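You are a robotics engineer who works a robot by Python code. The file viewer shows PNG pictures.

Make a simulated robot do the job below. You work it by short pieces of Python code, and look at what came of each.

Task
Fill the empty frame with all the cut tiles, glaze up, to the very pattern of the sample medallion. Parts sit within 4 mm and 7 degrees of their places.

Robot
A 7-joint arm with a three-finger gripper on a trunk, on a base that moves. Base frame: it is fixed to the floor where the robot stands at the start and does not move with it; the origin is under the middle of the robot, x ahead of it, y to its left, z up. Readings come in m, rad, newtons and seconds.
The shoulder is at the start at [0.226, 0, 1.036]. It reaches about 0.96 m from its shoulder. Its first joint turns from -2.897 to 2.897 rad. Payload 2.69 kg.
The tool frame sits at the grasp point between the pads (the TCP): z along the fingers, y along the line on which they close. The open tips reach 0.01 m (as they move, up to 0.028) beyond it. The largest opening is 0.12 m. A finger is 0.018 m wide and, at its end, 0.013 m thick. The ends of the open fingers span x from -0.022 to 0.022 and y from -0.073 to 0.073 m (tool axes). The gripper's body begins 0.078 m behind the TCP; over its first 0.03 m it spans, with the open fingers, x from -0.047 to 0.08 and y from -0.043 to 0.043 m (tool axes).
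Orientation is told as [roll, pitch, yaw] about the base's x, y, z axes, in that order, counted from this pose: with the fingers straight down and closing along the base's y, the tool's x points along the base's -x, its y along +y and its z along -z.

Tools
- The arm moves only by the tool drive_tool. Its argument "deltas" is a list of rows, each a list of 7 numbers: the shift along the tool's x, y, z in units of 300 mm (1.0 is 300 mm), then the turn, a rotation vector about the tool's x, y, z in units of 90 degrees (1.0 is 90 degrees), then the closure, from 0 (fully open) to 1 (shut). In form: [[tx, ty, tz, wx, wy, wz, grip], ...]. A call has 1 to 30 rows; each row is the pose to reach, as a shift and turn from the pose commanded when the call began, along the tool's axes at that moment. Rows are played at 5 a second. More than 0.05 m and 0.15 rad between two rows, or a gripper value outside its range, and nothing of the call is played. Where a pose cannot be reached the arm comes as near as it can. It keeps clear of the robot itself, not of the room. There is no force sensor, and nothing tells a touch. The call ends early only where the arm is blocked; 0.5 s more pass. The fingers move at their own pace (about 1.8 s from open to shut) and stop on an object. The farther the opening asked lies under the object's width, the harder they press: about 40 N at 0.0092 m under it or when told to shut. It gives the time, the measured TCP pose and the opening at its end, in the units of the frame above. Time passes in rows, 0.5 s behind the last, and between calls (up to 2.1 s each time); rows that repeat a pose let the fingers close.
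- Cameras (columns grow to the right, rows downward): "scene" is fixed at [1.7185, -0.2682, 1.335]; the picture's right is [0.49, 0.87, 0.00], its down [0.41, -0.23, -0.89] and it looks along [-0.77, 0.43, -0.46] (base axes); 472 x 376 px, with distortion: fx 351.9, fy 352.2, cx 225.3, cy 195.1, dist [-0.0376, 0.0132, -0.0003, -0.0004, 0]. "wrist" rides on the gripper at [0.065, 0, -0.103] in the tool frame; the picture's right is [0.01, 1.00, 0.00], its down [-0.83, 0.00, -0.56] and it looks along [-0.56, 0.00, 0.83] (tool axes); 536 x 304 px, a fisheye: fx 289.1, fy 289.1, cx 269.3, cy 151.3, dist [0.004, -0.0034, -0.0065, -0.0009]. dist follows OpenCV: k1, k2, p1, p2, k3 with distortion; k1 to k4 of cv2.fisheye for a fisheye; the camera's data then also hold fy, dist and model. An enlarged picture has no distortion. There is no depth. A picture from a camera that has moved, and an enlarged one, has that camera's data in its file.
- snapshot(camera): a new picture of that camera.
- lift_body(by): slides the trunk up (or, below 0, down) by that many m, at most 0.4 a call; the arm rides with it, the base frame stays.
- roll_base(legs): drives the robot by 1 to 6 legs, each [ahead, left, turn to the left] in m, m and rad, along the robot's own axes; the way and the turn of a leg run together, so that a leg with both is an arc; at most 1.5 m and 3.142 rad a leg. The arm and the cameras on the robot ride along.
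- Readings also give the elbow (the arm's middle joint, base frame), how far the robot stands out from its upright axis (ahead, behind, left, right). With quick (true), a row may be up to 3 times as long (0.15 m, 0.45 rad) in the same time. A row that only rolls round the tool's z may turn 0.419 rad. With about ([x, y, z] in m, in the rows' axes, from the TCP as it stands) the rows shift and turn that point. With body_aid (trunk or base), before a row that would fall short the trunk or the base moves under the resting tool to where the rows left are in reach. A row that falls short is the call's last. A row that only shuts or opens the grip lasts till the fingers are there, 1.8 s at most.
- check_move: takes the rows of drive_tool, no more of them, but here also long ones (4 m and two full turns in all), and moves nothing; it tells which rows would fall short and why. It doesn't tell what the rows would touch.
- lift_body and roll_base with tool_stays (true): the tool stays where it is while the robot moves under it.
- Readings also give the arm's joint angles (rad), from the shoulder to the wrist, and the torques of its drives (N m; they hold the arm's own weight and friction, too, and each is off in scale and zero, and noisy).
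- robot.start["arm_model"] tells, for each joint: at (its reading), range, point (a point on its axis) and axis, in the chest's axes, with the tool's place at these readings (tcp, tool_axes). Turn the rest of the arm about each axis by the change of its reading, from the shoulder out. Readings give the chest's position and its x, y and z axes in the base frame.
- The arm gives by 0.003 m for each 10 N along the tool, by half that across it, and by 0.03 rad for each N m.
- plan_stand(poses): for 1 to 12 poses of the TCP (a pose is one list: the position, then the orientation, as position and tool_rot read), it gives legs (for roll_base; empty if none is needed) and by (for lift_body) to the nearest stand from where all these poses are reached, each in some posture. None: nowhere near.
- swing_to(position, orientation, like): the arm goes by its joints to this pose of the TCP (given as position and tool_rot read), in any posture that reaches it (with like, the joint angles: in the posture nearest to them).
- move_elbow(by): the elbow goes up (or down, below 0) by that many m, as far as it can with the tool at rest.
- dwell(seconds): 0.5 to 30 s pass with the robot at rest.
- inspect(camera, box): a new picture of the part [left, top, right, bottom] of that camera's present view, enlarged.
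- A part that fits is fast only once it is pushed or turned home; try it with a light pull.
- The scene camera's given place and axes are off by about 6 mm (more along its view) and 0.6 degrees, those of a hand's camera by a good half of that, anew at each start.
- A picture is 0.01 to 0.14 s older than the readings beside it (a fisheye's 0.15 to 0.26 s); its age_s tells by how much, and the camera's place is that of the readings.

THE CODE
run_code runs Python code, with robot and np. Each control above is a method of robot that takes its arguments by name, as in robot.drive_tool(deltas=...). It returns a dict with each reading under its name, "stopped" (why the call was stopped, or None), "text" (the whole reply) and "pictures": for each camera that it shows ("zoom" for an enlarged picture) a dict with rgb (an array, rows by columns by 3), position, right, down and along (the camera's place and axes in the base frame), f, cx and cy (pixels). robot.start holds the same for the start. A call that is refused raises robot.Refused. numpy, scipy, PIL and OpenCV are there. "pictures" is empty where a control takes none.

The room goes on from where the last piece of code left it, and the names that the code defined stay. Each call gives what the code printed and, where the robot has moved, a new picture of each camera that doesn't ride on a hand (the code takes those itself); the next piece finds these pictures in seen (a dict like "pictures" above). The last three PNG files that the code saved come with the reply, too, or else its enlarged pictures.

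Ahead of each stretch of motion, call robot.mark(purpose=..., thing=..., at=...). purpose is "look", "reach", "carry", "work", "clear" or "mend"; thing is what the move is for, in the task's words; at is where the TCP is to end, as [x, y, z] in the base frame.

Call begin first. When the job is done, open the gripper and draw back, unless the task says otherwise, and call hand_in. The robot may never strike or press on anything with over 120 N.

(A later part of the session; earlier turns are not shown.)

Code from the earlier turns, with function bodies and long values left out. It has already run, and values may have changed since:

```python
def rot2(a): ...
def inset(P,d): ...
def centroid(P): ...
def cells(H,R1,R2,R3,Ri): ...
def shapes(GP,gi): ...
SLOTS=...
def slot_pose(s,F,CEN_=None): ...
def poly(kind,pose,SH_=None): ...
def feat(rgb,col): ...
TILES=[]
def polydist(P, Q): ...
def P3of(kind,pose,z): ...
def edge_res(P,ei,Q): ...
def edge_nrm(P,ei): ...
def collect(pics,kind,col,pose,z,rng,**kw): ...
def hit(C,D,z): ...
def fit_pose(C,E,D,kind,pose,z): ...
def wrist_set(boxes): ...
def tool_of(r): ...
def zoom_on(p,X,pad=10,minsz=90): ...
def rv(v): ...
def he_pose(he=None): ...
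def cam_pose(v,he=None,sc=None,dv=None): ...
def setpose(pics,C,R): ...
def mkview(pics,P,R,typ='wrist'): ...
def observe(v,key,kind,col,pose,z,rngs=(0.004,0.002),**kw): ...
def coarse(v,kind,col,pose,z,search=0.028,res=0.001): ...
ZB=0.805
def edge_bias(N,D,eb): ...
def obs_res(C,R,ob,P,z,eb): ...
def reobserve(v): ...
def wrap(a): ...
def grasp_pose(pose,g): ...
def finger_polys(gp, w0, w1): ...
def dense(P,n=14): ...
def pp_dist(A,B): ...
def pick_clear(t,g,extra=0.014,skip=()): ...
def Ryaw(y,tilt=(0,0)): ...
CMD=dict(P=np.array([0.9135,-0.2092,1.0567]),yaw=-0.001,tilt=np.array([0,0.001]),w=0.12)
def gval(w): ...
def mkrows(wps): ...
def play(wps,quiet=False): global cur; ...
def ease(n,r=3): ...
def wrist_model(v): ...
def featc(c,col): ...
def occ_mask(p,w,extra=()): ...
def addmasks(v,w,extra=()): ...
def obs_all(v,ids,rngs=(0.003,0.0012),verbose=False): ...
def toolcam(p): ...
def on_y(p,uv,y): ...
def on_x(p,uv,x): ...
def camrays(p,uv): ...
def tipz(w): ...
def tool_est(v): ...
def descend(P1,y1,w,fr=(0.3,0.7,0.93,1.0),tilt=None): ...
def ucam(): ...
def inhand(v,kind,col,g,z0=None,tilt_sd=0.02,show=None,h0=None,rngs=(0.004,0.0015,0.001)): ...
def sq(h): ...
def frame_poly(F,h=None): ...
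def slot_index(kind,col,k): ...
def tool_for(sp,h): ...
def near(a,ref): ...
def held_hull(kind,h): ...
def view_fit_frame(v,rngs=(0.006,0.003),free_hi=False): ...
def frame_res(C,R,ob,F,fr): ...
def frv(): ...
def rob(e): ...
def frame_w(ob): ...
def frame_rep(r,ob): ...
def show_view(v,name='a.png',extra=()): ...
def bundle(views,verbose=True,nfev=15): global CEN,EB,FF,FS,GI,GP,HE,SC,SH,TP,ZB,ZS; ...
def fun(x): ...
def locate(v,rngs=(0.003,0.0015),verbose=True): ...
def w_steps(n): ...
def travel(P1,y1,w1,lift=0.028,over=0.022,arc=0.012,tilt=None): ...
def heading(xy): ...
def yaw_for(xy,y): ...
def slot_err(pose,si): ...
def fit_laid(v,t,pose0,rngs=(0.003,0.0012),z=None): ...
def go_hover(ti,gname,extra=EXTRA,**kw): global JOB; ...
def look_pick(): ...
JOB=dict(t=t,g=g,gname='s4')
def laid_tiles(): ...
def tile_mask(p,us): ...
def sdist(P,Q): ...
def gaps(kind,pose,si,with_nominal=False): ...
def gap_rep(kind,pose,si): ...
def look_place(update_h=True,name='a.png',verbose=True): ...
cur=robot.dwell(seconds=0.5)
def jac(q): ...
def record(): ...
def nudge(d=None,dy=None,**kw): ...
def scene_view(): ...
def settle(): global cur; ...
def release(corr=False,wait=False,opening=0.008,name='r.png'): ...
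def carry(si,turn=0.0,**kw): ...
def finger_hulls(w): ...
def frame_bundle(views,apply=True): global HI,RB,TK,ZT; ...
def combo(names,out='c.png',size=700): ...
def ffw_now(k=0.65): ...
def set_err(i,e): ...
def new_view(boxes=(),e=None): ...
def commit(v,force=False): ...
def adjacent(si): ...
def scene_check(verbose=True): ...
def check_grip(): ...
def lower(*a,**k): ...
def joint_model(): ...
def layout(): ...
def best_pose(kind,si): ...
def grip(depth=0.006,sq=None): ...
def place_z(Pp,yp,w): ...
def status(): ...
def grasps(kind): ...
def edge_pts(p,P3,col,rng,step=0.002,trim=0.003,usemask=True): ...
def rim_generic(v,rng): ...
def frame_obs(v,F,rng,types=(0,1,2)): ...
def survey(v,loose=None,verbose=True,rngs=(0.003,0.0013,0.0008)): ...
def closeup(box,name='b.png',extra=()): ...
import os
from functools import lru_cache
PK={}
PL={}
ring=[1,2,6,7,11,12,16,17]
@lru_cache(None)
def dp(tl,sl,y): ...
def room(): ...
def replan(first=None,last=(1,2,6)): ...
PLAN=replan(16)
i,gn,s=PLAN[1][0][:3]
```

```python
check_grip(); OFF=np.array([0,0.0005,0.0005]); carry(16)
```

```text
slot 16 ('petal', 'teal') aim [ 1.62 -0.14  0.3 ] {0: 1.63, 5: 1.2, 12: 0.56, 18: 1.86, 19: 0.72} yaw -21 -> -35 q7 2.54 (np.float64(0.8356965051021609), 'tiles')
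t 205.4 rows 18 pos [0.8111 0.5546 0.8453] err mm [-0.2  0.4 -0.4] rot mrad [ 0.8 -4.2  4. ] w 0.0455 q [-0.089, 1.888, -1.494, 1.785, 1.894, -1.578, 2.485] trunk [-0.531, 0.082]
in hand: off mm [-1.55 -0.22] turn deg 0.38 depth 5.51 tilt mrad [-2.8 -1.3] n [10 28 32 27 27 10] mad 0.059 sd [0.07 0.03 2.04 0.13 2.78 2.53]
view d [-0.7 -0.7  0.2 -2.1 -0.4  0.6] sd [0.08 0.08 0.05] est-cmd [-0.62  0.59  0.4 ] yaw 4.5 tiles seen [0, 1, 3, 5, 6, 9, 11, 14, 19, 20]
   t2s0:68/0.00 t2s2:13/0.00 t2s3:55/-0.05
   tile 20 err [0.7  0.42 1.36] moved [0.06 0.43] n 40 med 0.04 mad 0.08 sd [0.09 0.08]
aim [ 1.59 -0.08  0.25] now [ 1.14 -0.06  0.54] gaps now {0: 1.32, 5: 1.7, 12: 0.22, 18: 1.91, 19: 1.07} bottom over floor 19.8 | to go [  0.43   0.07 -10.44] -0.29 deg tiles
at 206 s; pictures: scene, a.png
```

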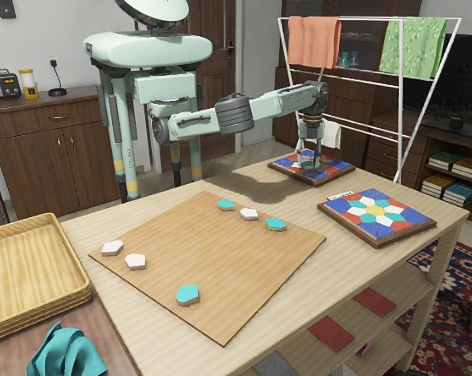

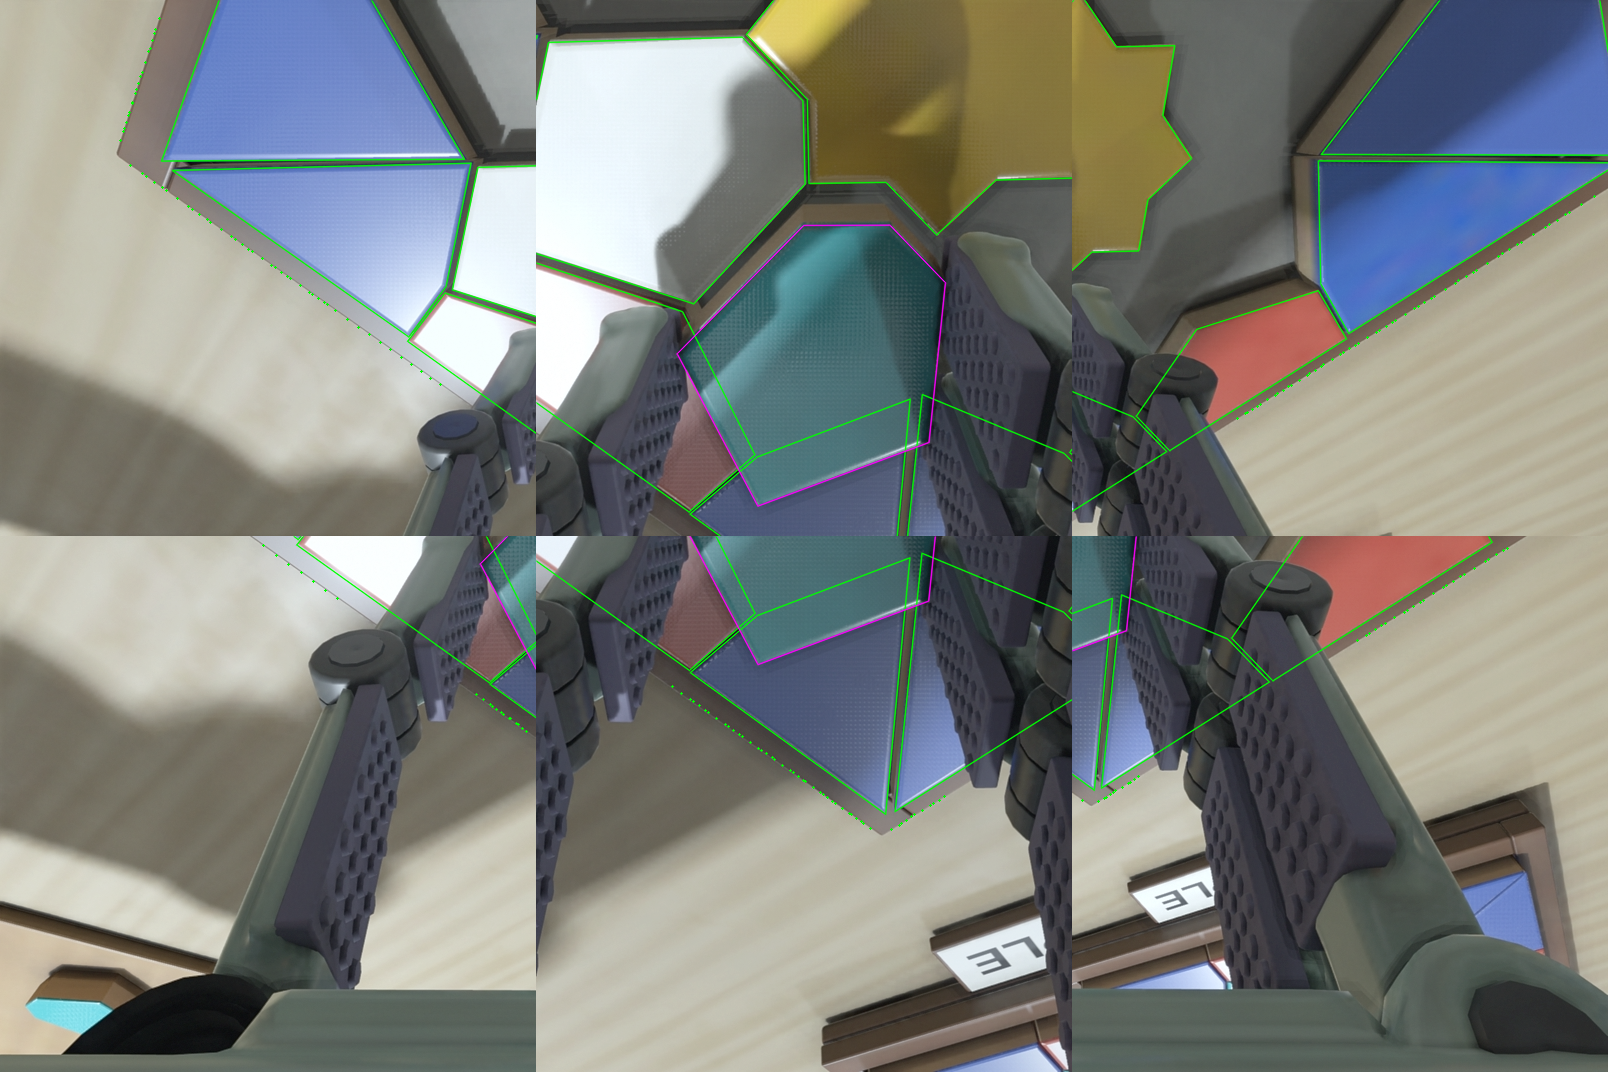

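```python
lower(dz=0.0002,ffw=np.array([0.00025,-0.0001,0]))
```

```text
t 207.1 rows 4 pos [0.8118 0.5546 0.8357] err mm [0.3 0.2 0.2] rot mrad [ 0.5 -2.8  1. ] w 0.0455 q [-0.089, 1.874, -1.506, 1.794, 1.878, -1.566, 2.498] trunk [-0.531, 0.082]
in hand: off mm [-1.7  -0.23] turn deg 0.43 depth 5.70 tilt mrad [-2.2 -1.4] n [10 28 32 29 28 10] mad 0.045 sd [0.07 0.03 2.04 0.13 2.74 2.53]
view d [-0.6 -0.8  0.3 -1.5 -0.4 -0.1] sd [0.09 0.09 0.05] est-cmd [-0.2   0.47  0.81] yaw 0.9 tiles seen [0, 1, 3, 5, 6, 9, 11, 14, 19, 20]
   t2s0:68/-0.02 t2s2:12/-0.01 t2s3:59/-0.03
aim [ 1.6  -0.09  0.22] now [ 1.71 -0.14  0.06] gaps now {0: 1.71, 5: 1.3, 12: 0.71, 18: 2.05, 19: 0.76} bottom over floor 10.0 | to go [-0.11  0.03 -0.6 ] 0.16 deg tiles
dq [  0. -14. -14.   7. -16.  12.  13.] de [ 0.42 -0.12  0.4  -0.23  0.54 -3.58]
at 208 s; pictures: scene, a.png
```

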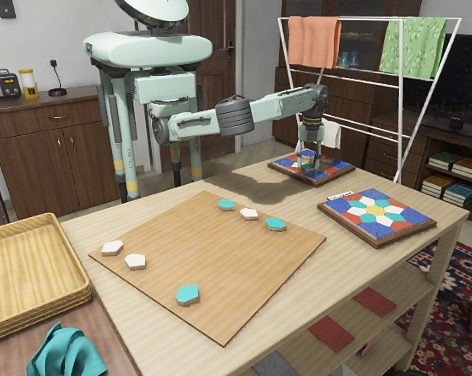

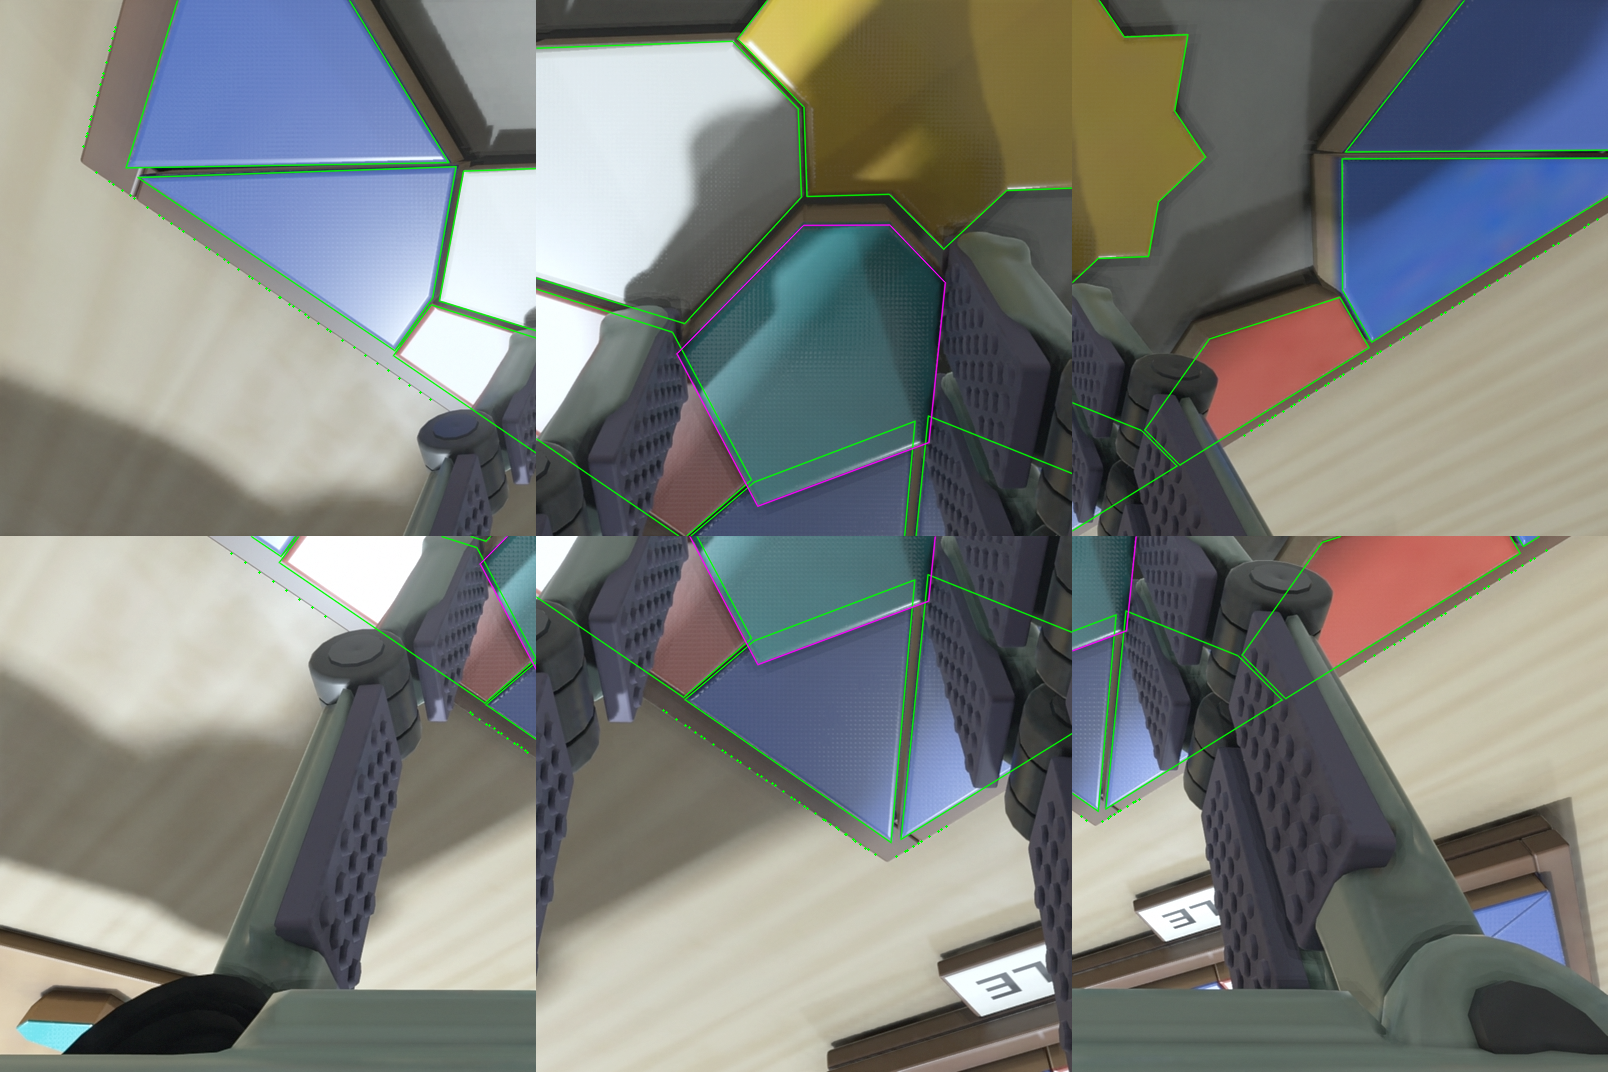

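```python
os.remove('a.png'); release(wait=True); status(); room()
```

```text
t 208.2 rows 1 pos [0.8118 0.5546 0.8359] err mm [0.3 0.2 0.4] rot mrad [ 0.5 -2.8  1. ] w 0.0528 q [-0.089, 1.874, -1.506, 1.792, 1.878, -1.566, 2.498] trunk [-0.531, 0.082]
view d [-0.5 -0.9  0.3 -1.4 -0.4 -0.3] sd [0.09 0.09 0.05] est-cmd [-0.17  0.41  0.83] yaw 0.8 tiles seen [0, 1, 3, 5, 6, 9, 11, 14, 15, 19, 20]
   t2s0:68/-0.02 t2s2:12/-0.03 t2s3:62/-0.06
   tile 1 err [ 1.1  -0.91  1.36] moved [-0.24  0.16] n 89 med -0.02 mad 0.06 sd [0.12 0.11]
   tile 15 err [ 1.94 -0.9  -0.36] moved [ 0.37 -0.7 ] n 123 med 0.10 mad 0.10 sd [0.1 0.1]
LAID 15 err [ 1.94 -0.9  -0.36] shift at release [ 0.37 -0.7  -0.42] gaps {0: 2.33, 5: 1.75, 12: 0.84, 18: 1.04, 19: 0.29}
laid {10: [-0.01, 0.97, -0.13], 18: [1.21, -1.01, 0.93], 12: [1.93, 0.27, 1.21], 13: [-0.09, -0.71, -0.11], 20: [1.73, -0.09, 1.24], 19: [0.86, -1.15, -0.11], 8: [-1.16, 0.27, -0.11], 14: [0.1, -1.43, 0.35], 15: [-0.79, -0.56, 0.29], 5: [0.92, 0.67, -0.08], 4: [0.03, 0.49, -0.33], 16: [1.94, -0.9, -0.36], 9: [-0.9, 0.13, 0.0], 3: [1.3, 0.38, 0.02], 0: [0.77, 0.35, 1.48]}
tightest [(-0.12, (18, 'rim')), (0.12, (3, 'rim')), (0.15, (3, 'rim')), (0.19, (19, 'rim')), (0.28, (16, 19)), (0.33, (19, 'rim')), (0.37, (20, 'rim')), (0.4, (10, 'rim')), (0.41, (15, 'rim')), (0.44, (16, 19))]
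1 teal aim [ 1.    0.59 -0.34] {0: 0.92, 17: 1.15, 3: 1.43, 4: 0.89, 2: 1.99}
2 white aim [ 0.04  0.85 -0.02] {0: 1.09, 1: 1.99, 10: 1.15, 8: 1.15, 6: 1.8}
6 teal aim [-0.59  0.18  0.15] {0: 1.34, 2: 1.8, 8: 1.02, 9: 1.44, 7: 1.34}
7 white aim [-0.16 -0.46  0.07] {0: 1.53, 6: 1.34, 15: 1.35, 13: 1.18, 11: 1.55}
11 teal aim [ 0.17 -0.84  0.26] {0: 1.88, 7: 1.55, 13: 1.44, 14: 1.67, 12: 1.4}
17 white aim [ 1.19  0.58 -0.02] {0: 1.02, 1: 1.15, 3: 1.23, 5: 1.01, 16: 1.64}
at 209 s; pictures: scene, r.png
```

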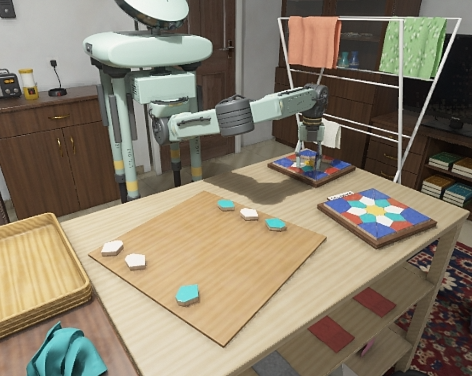

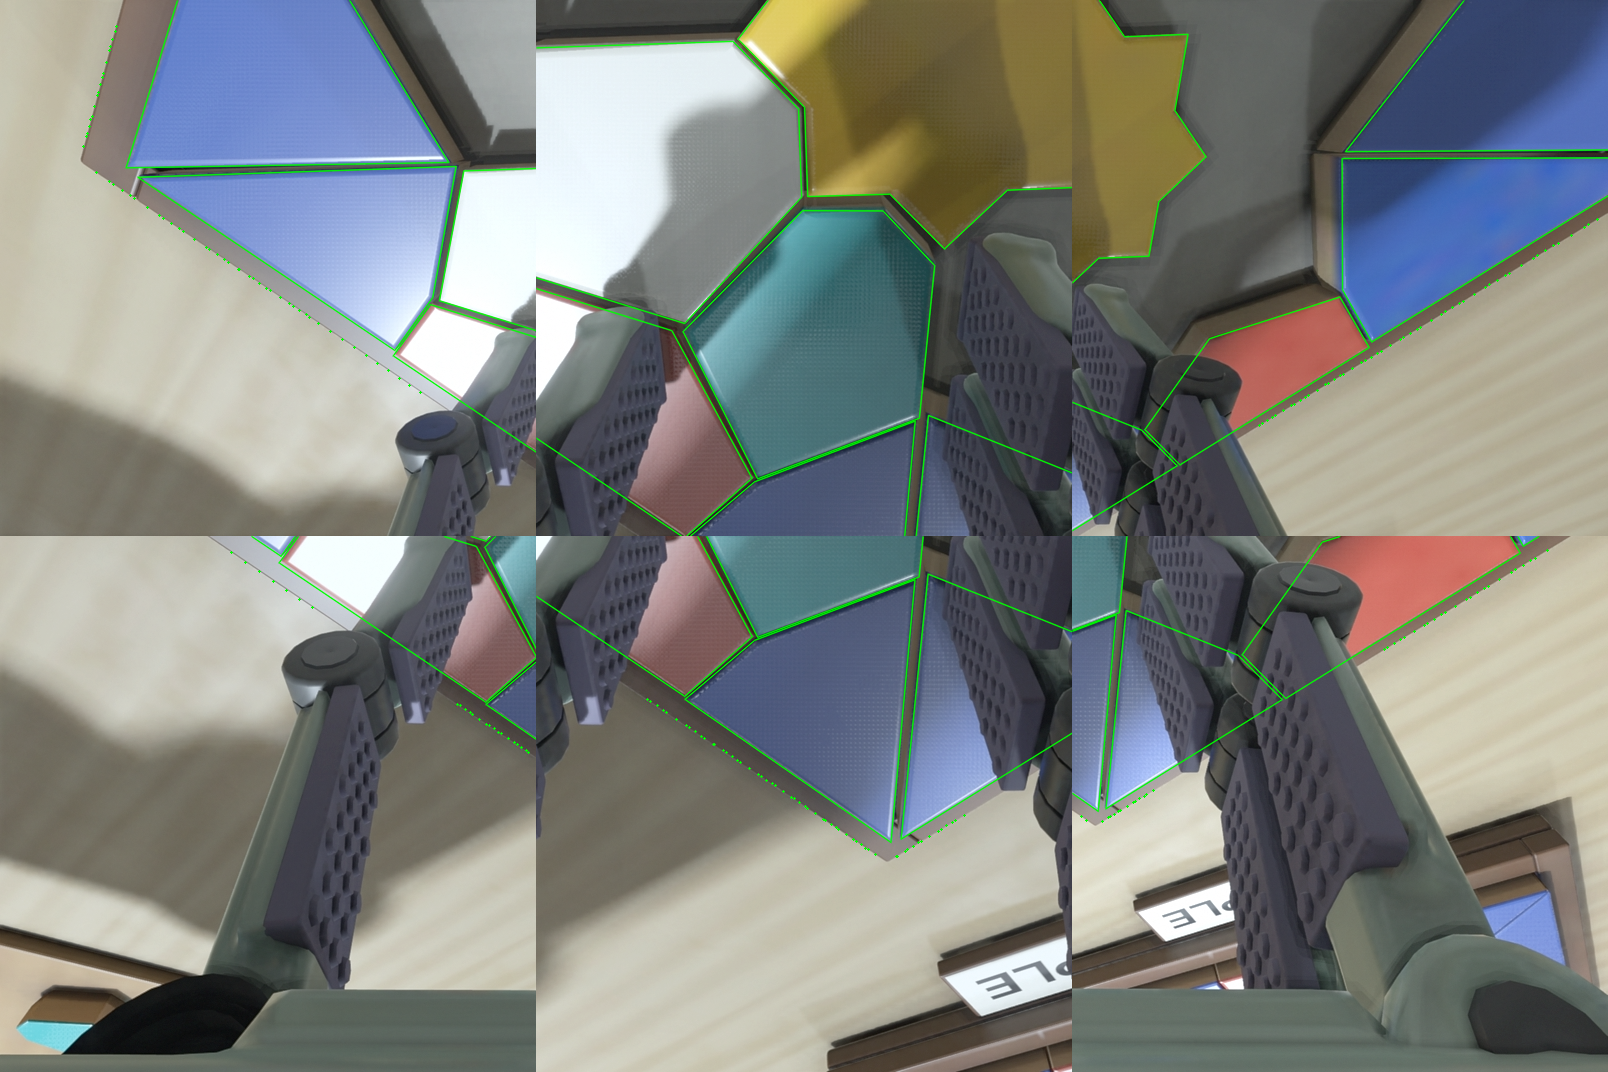

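```python
os.remove('r.png'); go_hover(17,'r1')
```

```text
tile 17 white clear (0.01687269379809725, 12) yaw -35 -> -47 q7 1.02
t 213.4 rows 22 pos [ 0.9436 -0.1856  0.8513] err mm [ 1.3 -2.7 -0.2] rot mrad [5.  2.  2.3] w 0.0588 q [1.569, 1.749, -1.386, 1.721, 1.78, -1.724, 1.0] trunk [-0.531, 0.082]
seen [17] view d [ 0.3 -0.6  1.  -0.2  0.1  0. ] est-cmd [ 1.6 -3.3  0.8] tile d [-0.1  0.2 -0.7] n [ 4 13 19 23 13  4] mad 0.031 | to go [ -1.7   3.5 -26.8] -0.17 deg
at 213 s; pictures: scene, p.png
```

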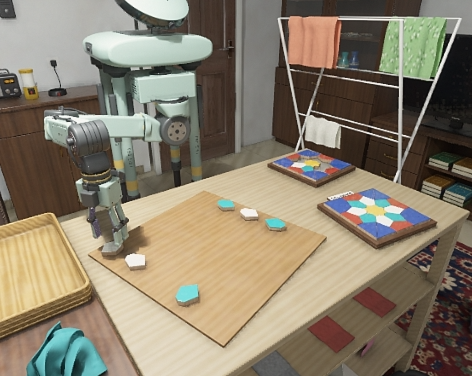

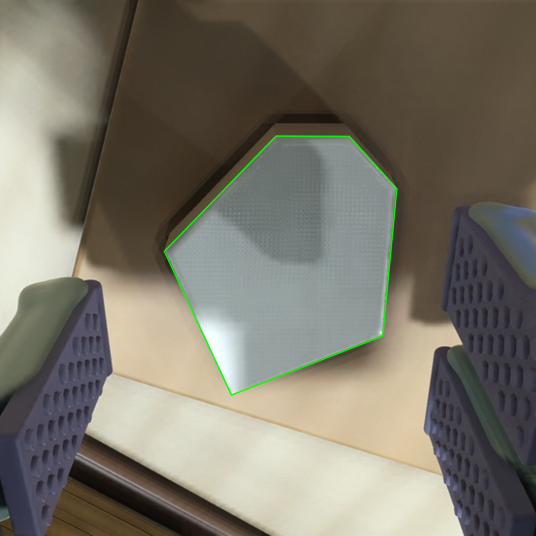

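```python
def soften(k=0.5):
    JOB['d'][:2]+=k*(np.array(cur['position'] if 'position' in cur else tool_of(cur)[0])[:2]-CMD['P'][:2])
JOB['d'][:2]+=0.5*(tool_of(cur)[0][:2]-CMD['P'][:2])
BOXH=[170,50,370,250]; grip(depth=0.0047); os.remove('p.png')
```

```text
t 215.4 rows 5 pos [ 0.9419 -0.1816  0.8264] err mm [ 0.7 -0.9  1.3] rot mrad [-0.9 -6.3  5.4] w 0.0457 q [1.58, 1.709, -1.414, 1.763, 1.737, -1.691, 1.021] trunk [-0.531, 0.082]
width expected 0.0454
in hand: off mm [ 0.13 -0.26] turn deg -0.40 depth 4.26 tilt mrad [ 0.3 -0.3] n [10 28 32 32 28 10] mad 0.038 sd [0.07 0.03 2.16 0.14 2.57 2.59]
at 215 s; pictures: scene, h.png
```

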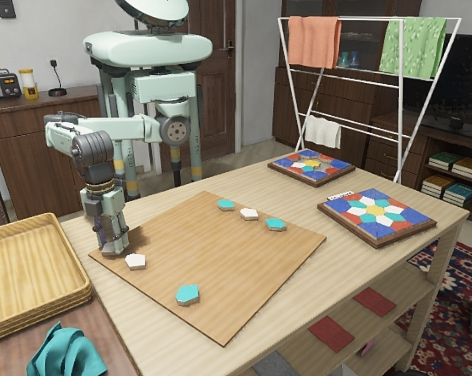

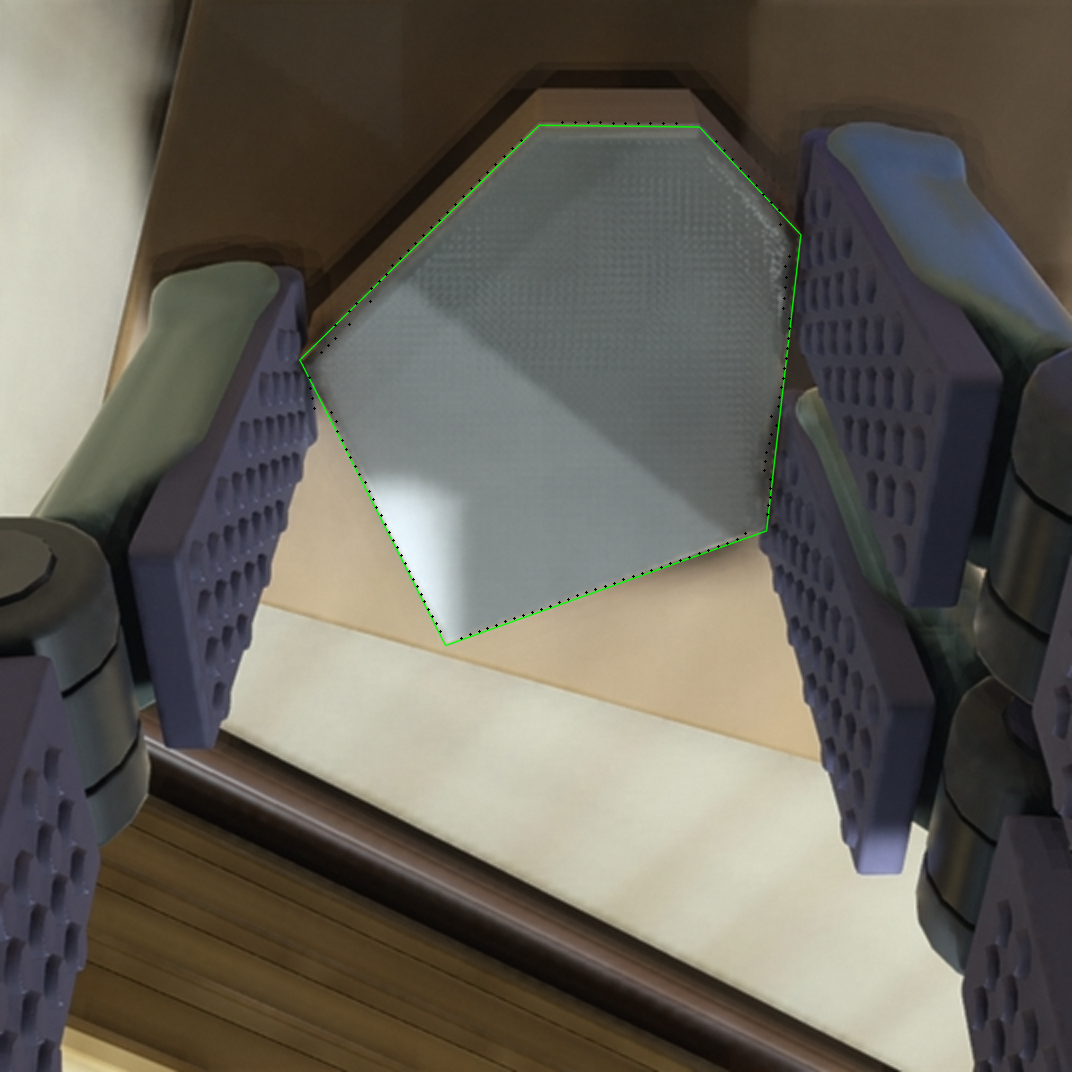

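```python
check_grip(); OFF=np.array([0,0.0005,0.0005])+0.0005*np.array([np.cos(0.19),np.sin(0.19),0]); carry(17)
```

```text
slot 17 ('petal', 'white') aim [ 1.19  0.58 -0.02] {0: 1.05, 3: 1.23, 5: 1.01, 16: 1.64, 19: 3.53} yaw -47 -> 11 q7 1.66 (np.float64(0.8356965051021609), 'tiles')
t 220.3 rows 23 pos [0.8336 0.5886 0.8465] err mm [-0.2 -0.1 -0.6] rot mrad [ 0.8 -3.9 -1.1] w 0.0457 q [-0.178, 1.869, -1.525, 1.621, 1.868, -1.602, 1.621] trunk [-0.531, 0.082]
in hand: off mm [ 0.34 -0.34] turn deg -0.27 depth 4.07 tilt mrad [ 1.6 -2.7] n [10 28 32 32 28 10] mad 0.037 sd [0.08 0.03 2.32 0.15 2.59 2.58]
view d [-0.1  0.3  0.2 -1.7  0.1 -1.8] sd [0.09 0.09 0.06] est-cmd [0.11 1.36 0.3 ] yaw -2.9 tiles seen [0, 1, 3, 6, 7, 11, 14, 15, 19, 20]
   t2s0:46/-0.00 t2s1:71/-0.03 t2s3:53/-0.16
aim [ 1.17  0.52 -0.09] now [ 1.14  1.32 -0.13] gaps now {0: 0.99, 3: 0.88, 5: 1.8, 16: 2.2} bottom over floor 19.7 | to go [  0.17  -0.78 -11.75] 0.04 deg tiles
at 221 s; pictures: scene, a.png
```

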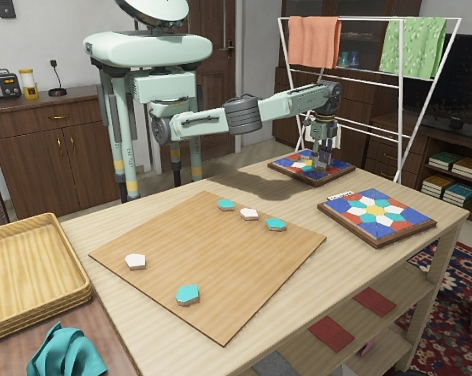

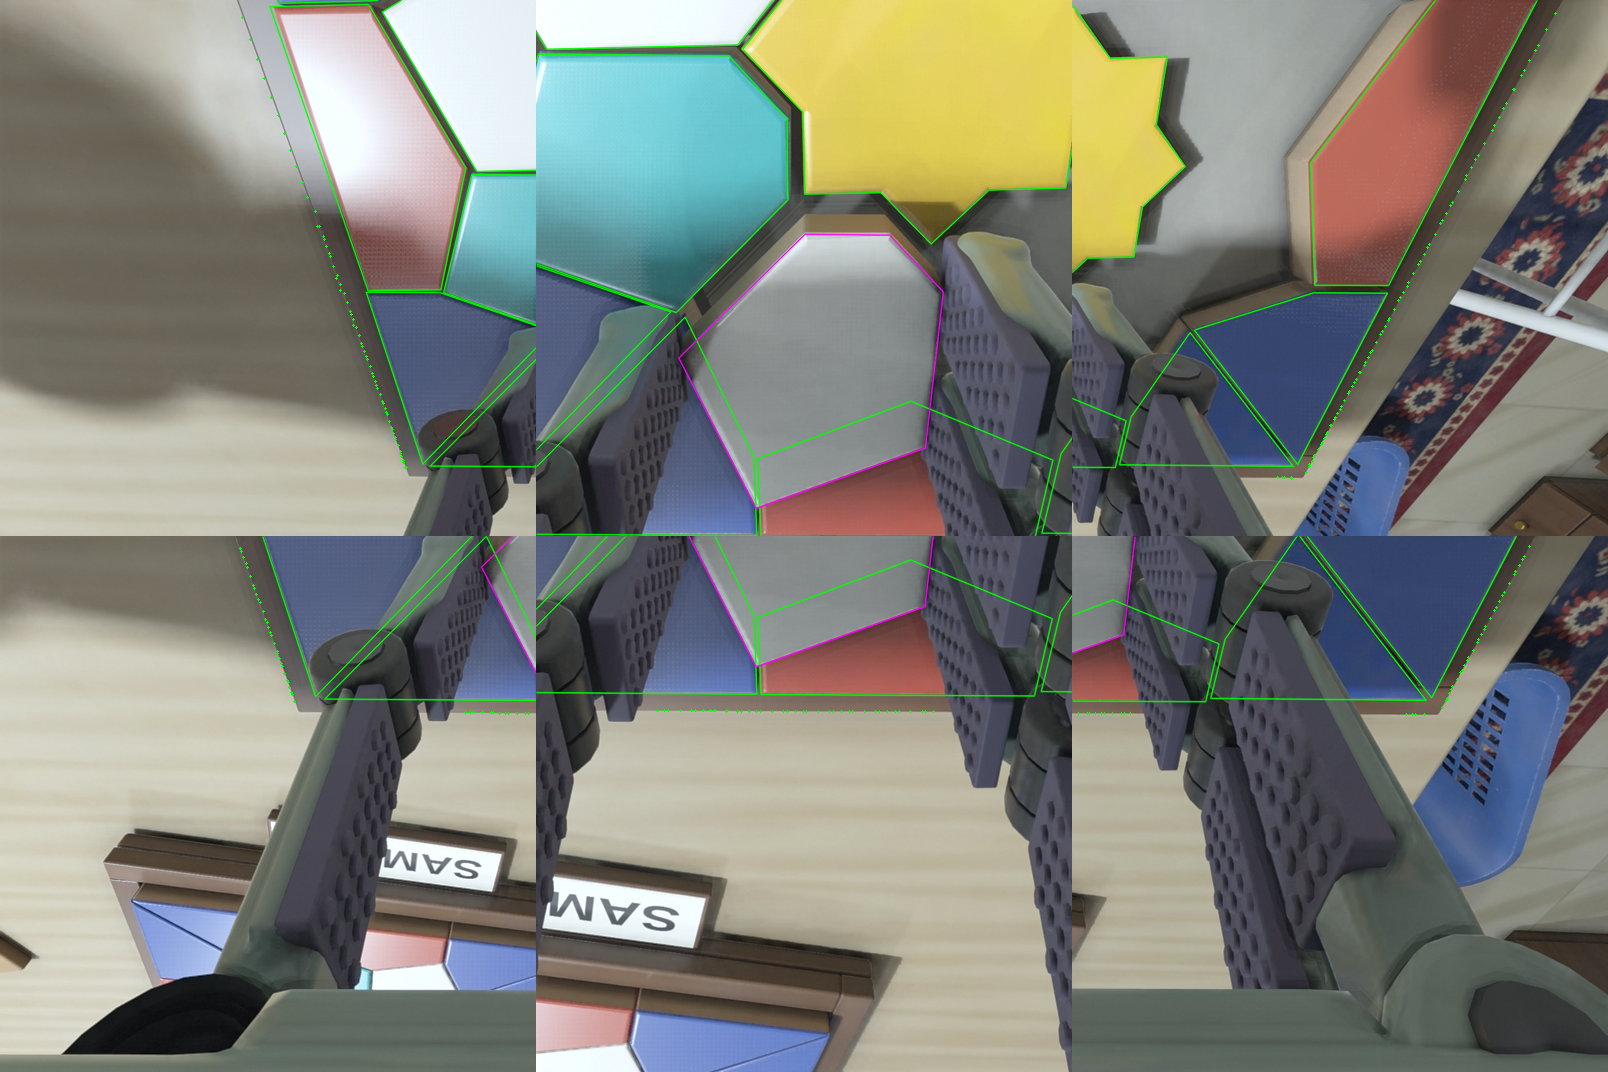

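```python
lower(dz=0.0002,ffw=np.array([0.0005,-0.0002,0]))
```

```text
t 221.8 rows 4 pos [0.835  0.588  0.8365] err mm [ 1.6 -0.1  0.9] rot mrad [ 2.1 -5.7 -1.8] w 0.0457 q [-0.171, 1.854, -1.534, 1.639, 1.85, -1.588, 1.63] trunk [-0.531, 0.082]
in hand: off mm [ 0.55 -0.43] turn deg -0.11 depth 3.77 tilt mrad [ 3.  -3.3] n [10 28 32 32 28 10] mad 0.065 sd [0.09 0.04 2.4  0.15 2.66 2.64]
view d [-0.7 -1.3 -0.1 -2.  -0.4 -1.6] sd [0.09 0.1  0.06] est-cmd [ 0.24 -0.19  0.76] yaw -3.4 tiles seen [0, 1, 3, 6, 7, 11, 14, 15, 19, 20]
   t2s0:44/0.00 t2s1:70/-0.02 t2s3:54/-0.07
   tile 11 err [ 1.22  0.03 -0.32] moved [ 0.3  -0.52] n 20 med 0.00 mad 0.02 sd [0.13 0.14]
aim [ 1.17  0.35 -0.15] now [ 0.72 -0.79 -0.01] gaps now {0: 0.62, 3: 2.05, 5: 0.2, 16: 0.53, 19: 2.3} bottom over floor 8.4 | to go [ 0.23  1.21 -0.66] -0.15 deg tiles
dq [  7. -15. -10.  19. -18.  14.   9.] de [ 0.13 -1.55  0.46  0.67 -0.33 -0.5 ]
at 222 s; pictures: scene, a.png
```

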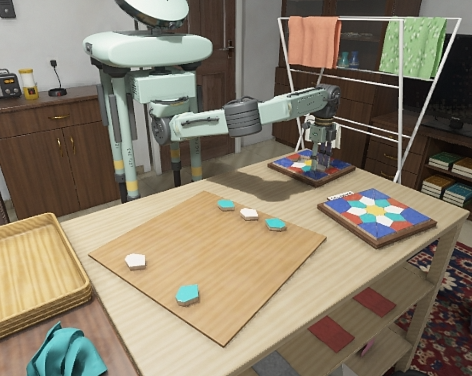

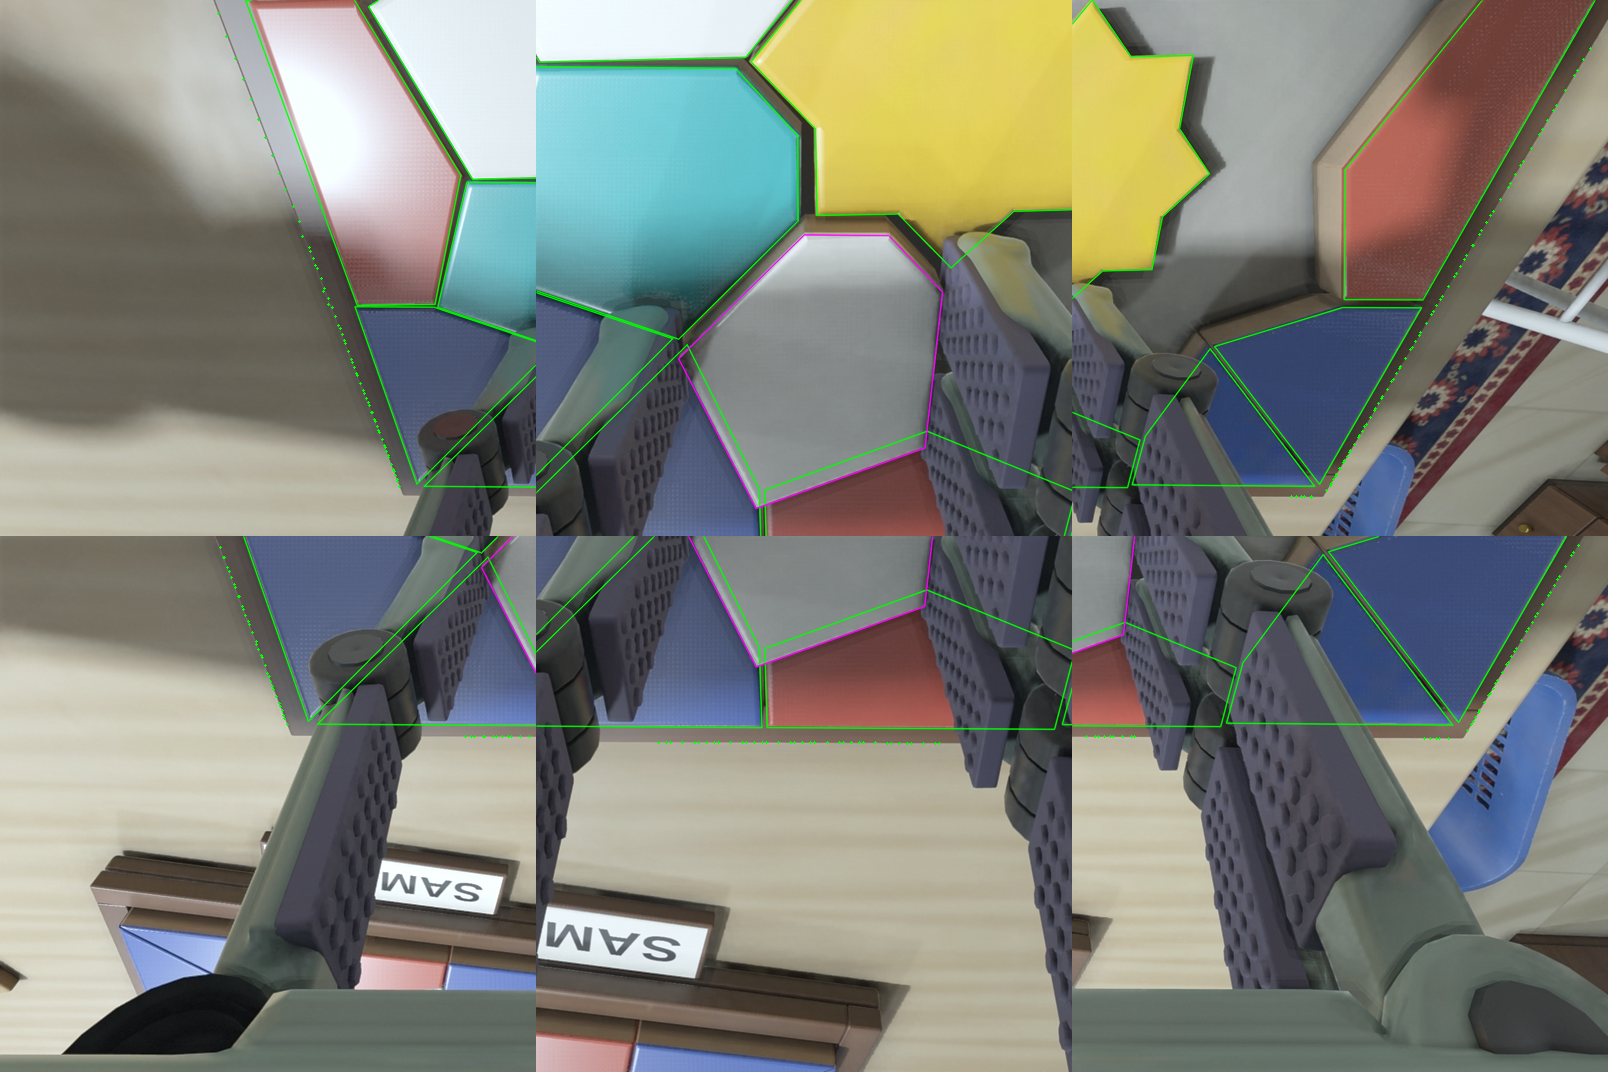

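```python
os.remove('a.png'); release(wait=True); status(); room()
```

```text
t 222.9 rows 1 pos [0.835  0.588  0.8365] err mm [ 1.6 -0.1  0.9] rot mrad [ 1.7 -3.7 -1.8] w 0.0526 q [-0.171, 1.854, -1.534, 1.639, 1.85, -1.588, 1.63] trunk [-0.531, 0.082]
view d [-0.7 -1.4 -0.1 -1.4 -0.5 -1.5] sd [0.09 0.1  0.06] est-cmd [ 0.26 -0.28  0.73] yaw -3.3 tiles seen [0, 1, 3, 6, 7, 11, 14, 15, 17, 19, 20]
   t2s0:51/0.00 t2s1:70/-0.02 t2s3:50/-0.06
   tile 17 err [ 0.65 -0.62 -0.58] moved [-0.1   0.15] n 127 med 0.06 mad 0.06 sd [0.1 0.1]
LAID 17 err [ 0.65 -0.62 -0.58] shift at release [-0.1   0.15 -0.58] gaps {0: 0.61, 3: 2.08, 5: 0.33, 16: 0.66, 19: 2.59}
laid {10: [0.04, 1.05, -0.04], 18: [1.22, -1.04, 1.04], 12: [2.04, 0.14, 1.3], 13: [-0.09, -0.71, -0.11], 20: [1.73, -0.09, 1.24], 19: [0.68, -1.34, -0.09], 8: [-1.09, 0.09, -0.04], 14: [0.1, -1.43, 0.35], 15: [-0.79, -0.56, 0.29], 5: [1.12, 0.28, -0.32], 4: [-0.0, 0.61, -0.32], 16: [1.76, -1.08, -0.21], 9: [-0.9, 0.13, 0.0], 17: [0.65, -0.62, -0.58], 3: [1.25, 0.38, -0.15], 0: [0.68, 0.32, 1.42]}
tightest [(-0.22, (18, 'rim')), (0.02, (19, 'rim')), (0.09, (3, 'rim')), (0.13, (19, 'rim')), (0.17, (5, 'rim')), (0.27, (3, 'rim')), (0.31, (16, 19)), (0.33, (5, 17)), (0.36, (10, 'rim')), (0.37, (18, 19))]
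1 teal aim [ 1.07  0.4  -0.28] {0: 0.95, 17: 2.16, 3: 1.35, 4: 1.12, 2: 2.04}
2 white aim [ 0.15  0.74 -0.01] {0: 1.04, 1: 2.04, 10: 1.21, 8: 1.13, 6: 1.93}
6 teal aim [-0.62  0.1   0.19] {0: 1.28, 2: 1.93, 8: 0.97, 9: 1.42, 7: 1.29}
7 white aim [-0.19 -0.48  0.06] {0: 1.51, 6: 1.29, 15: 1.35, 13: 1.15, 11: 1.58}
11 teal aim [ 0.19 -0.89  0.24] {0: 1.85, 7: 1.58, 13: 1.48, 14: 1.62, 12: 1.49}
at 223 s; pictures: scene, r.png
```

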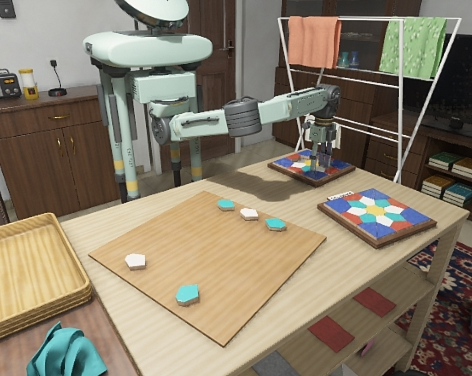

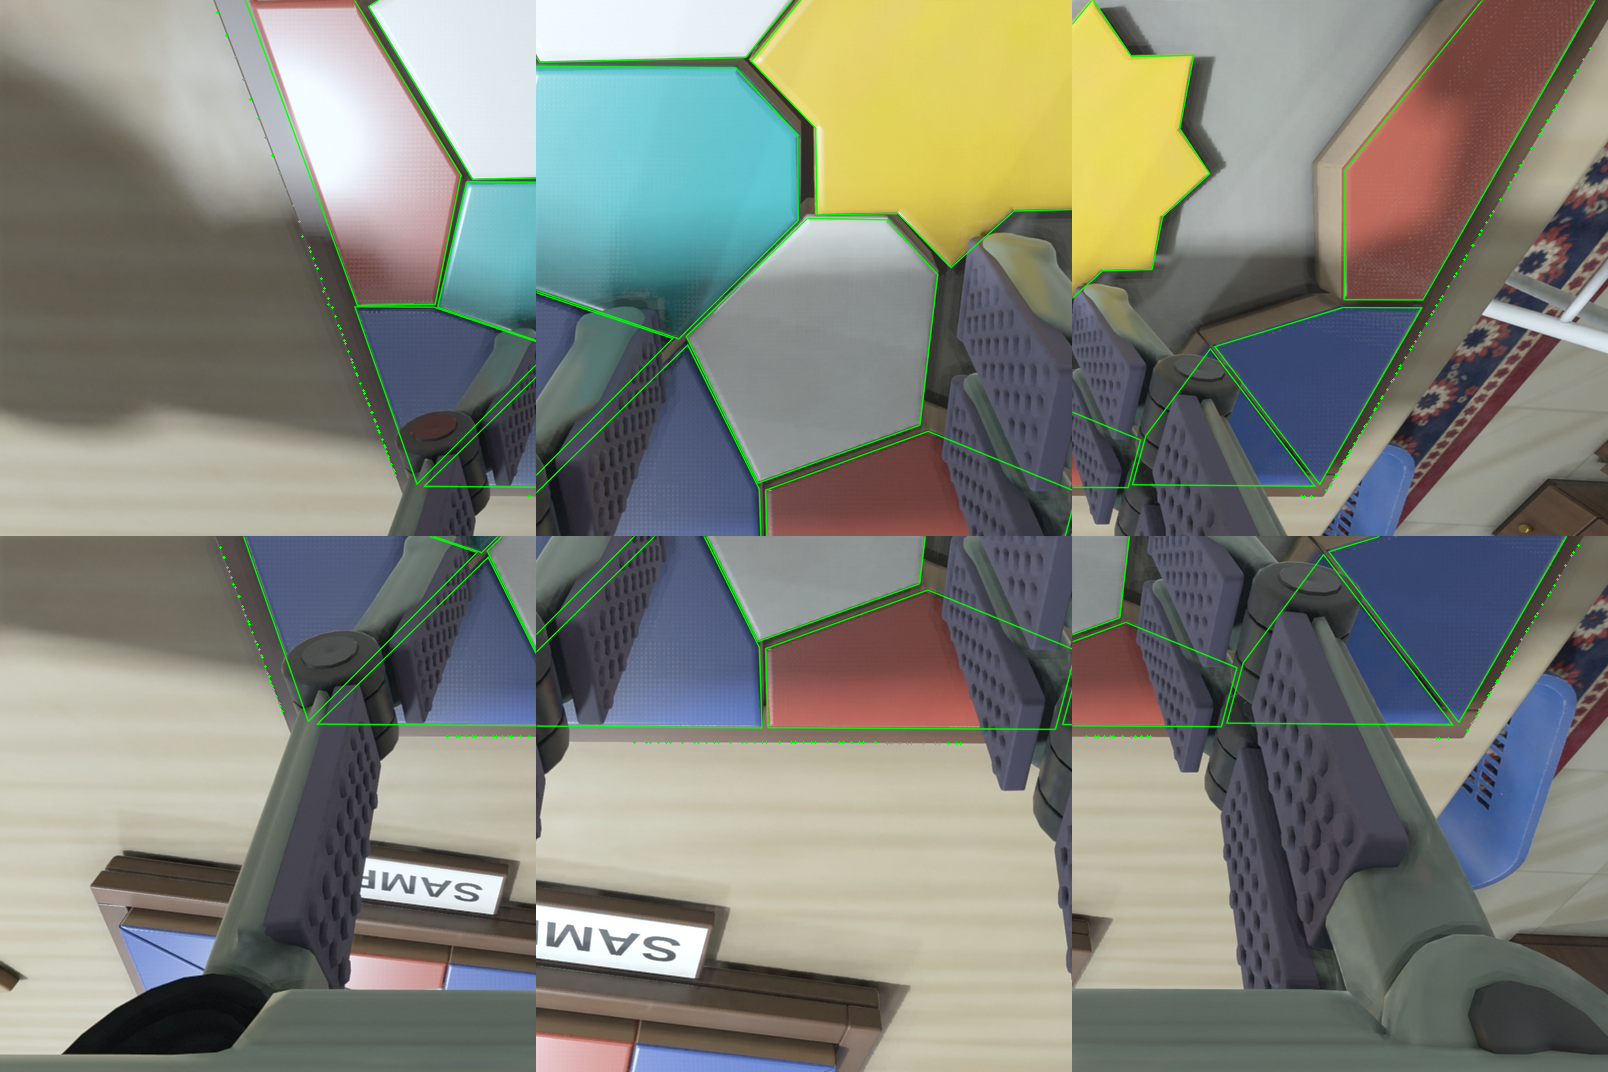

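```python
PLAN=replan(None,last=(2,6,7,11)); print(PLAN)
os.remove('r.png'); i,gn,s=PLAN[1][0][:3]; go_hover(i,gn)
```

```text
(np.float64(8.604957005450961), ((8, 'r0', 11, 6, 11), (18, 'r1', 1, 48, 56), (12, 'r1', 7, 51, 191), (2, 'r1', 6, 137, 146), (13, 'r0', 2, 180, 236)))
tile 8 teal clear (0.04922315161833039, 13) yaw 11 -> 6 q7 0.96
t 227.1 rows 16 pos [1.0567 0.2365 0.8532] err mm [-0.7  0.8  1.7] rot mrad [-0.9 -1.1 -0.5] w 0.0581 q [0.668, 1.766, -1.403, 1.689, 1.784, -1.712, 0.944] trunk [-0.531, 0.082]
seen [8] view d [ 1.  -0.3 -1.2 -0.1 -0.1  0.1] est-cmd [0.2 0.5 0.6] tile d [-0.3  0.1 -8. ] n [ 5 13 15 15 14  8] mad 0.026 | to go [ -0.6  -0.4 -26.6] -0.43 deg
at 227 s; pictures: scene, p.png
```

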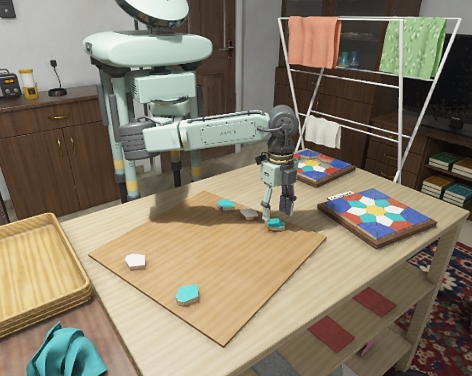

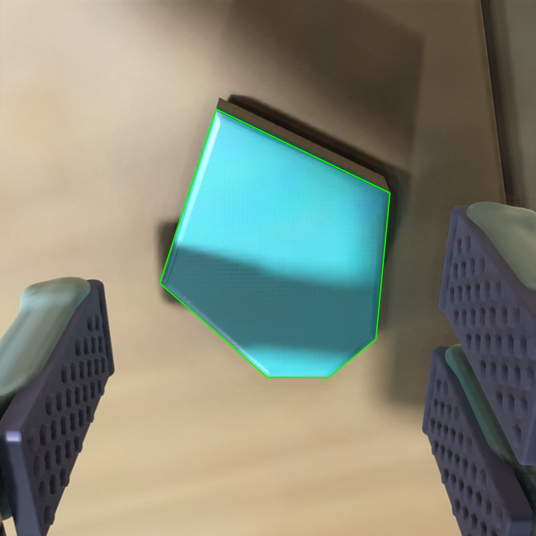

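```python
def grip_petal():
    global BOXH
    JOB['d'][:2]+=0.5*(tool_of(cur)[0][:2]-CMD['P'][:2])
    BOXH=[170,50,370,250] if JOB['gname']=='r1' else [170,35,370,235]
    grip(depth=0.0047); os.remove('p.png')
    JOB['kin']=ZB-(tool_of(cur)[0][2]-tipz(cur['gripper_width'])); print('depth by kinematics %.2f'%(JOB['kin']*1e3))
def bias():
    b=np.clip(0.6*(JOB['h'][3]+tipz(cur['gripper_width'])-JOB['kin']),-0.0003,0.0006); return b*np.array([np.cos(CMD['yaw']),np.sin(CMD['yaw']),0])
grip_petal()
```

```text
t 228.8 rows 5 pos [1.0575 0.236  0.8254] err mm [1.  0.3 0.3] rot mrad [-1.8 -2.2 -0. ] w 0.0455 q [0.677, 1.738, -1.447, 1.716, 1.752, -1.669, 0.956] trunk [-0.531, 0.082]
width expected 0.0454
in hand: off mm [-0.65 -0.15] turn deg 0.09 depth 5.88 tilt mrad [1.6 0.7] n [10 27 32 32 28 10] mad 0.047 sd [0.07 0.03 2.44 0.14 2.58 2.67]
depth by kinematics 4.55
at 229 s; pictures: scene, h.png
```

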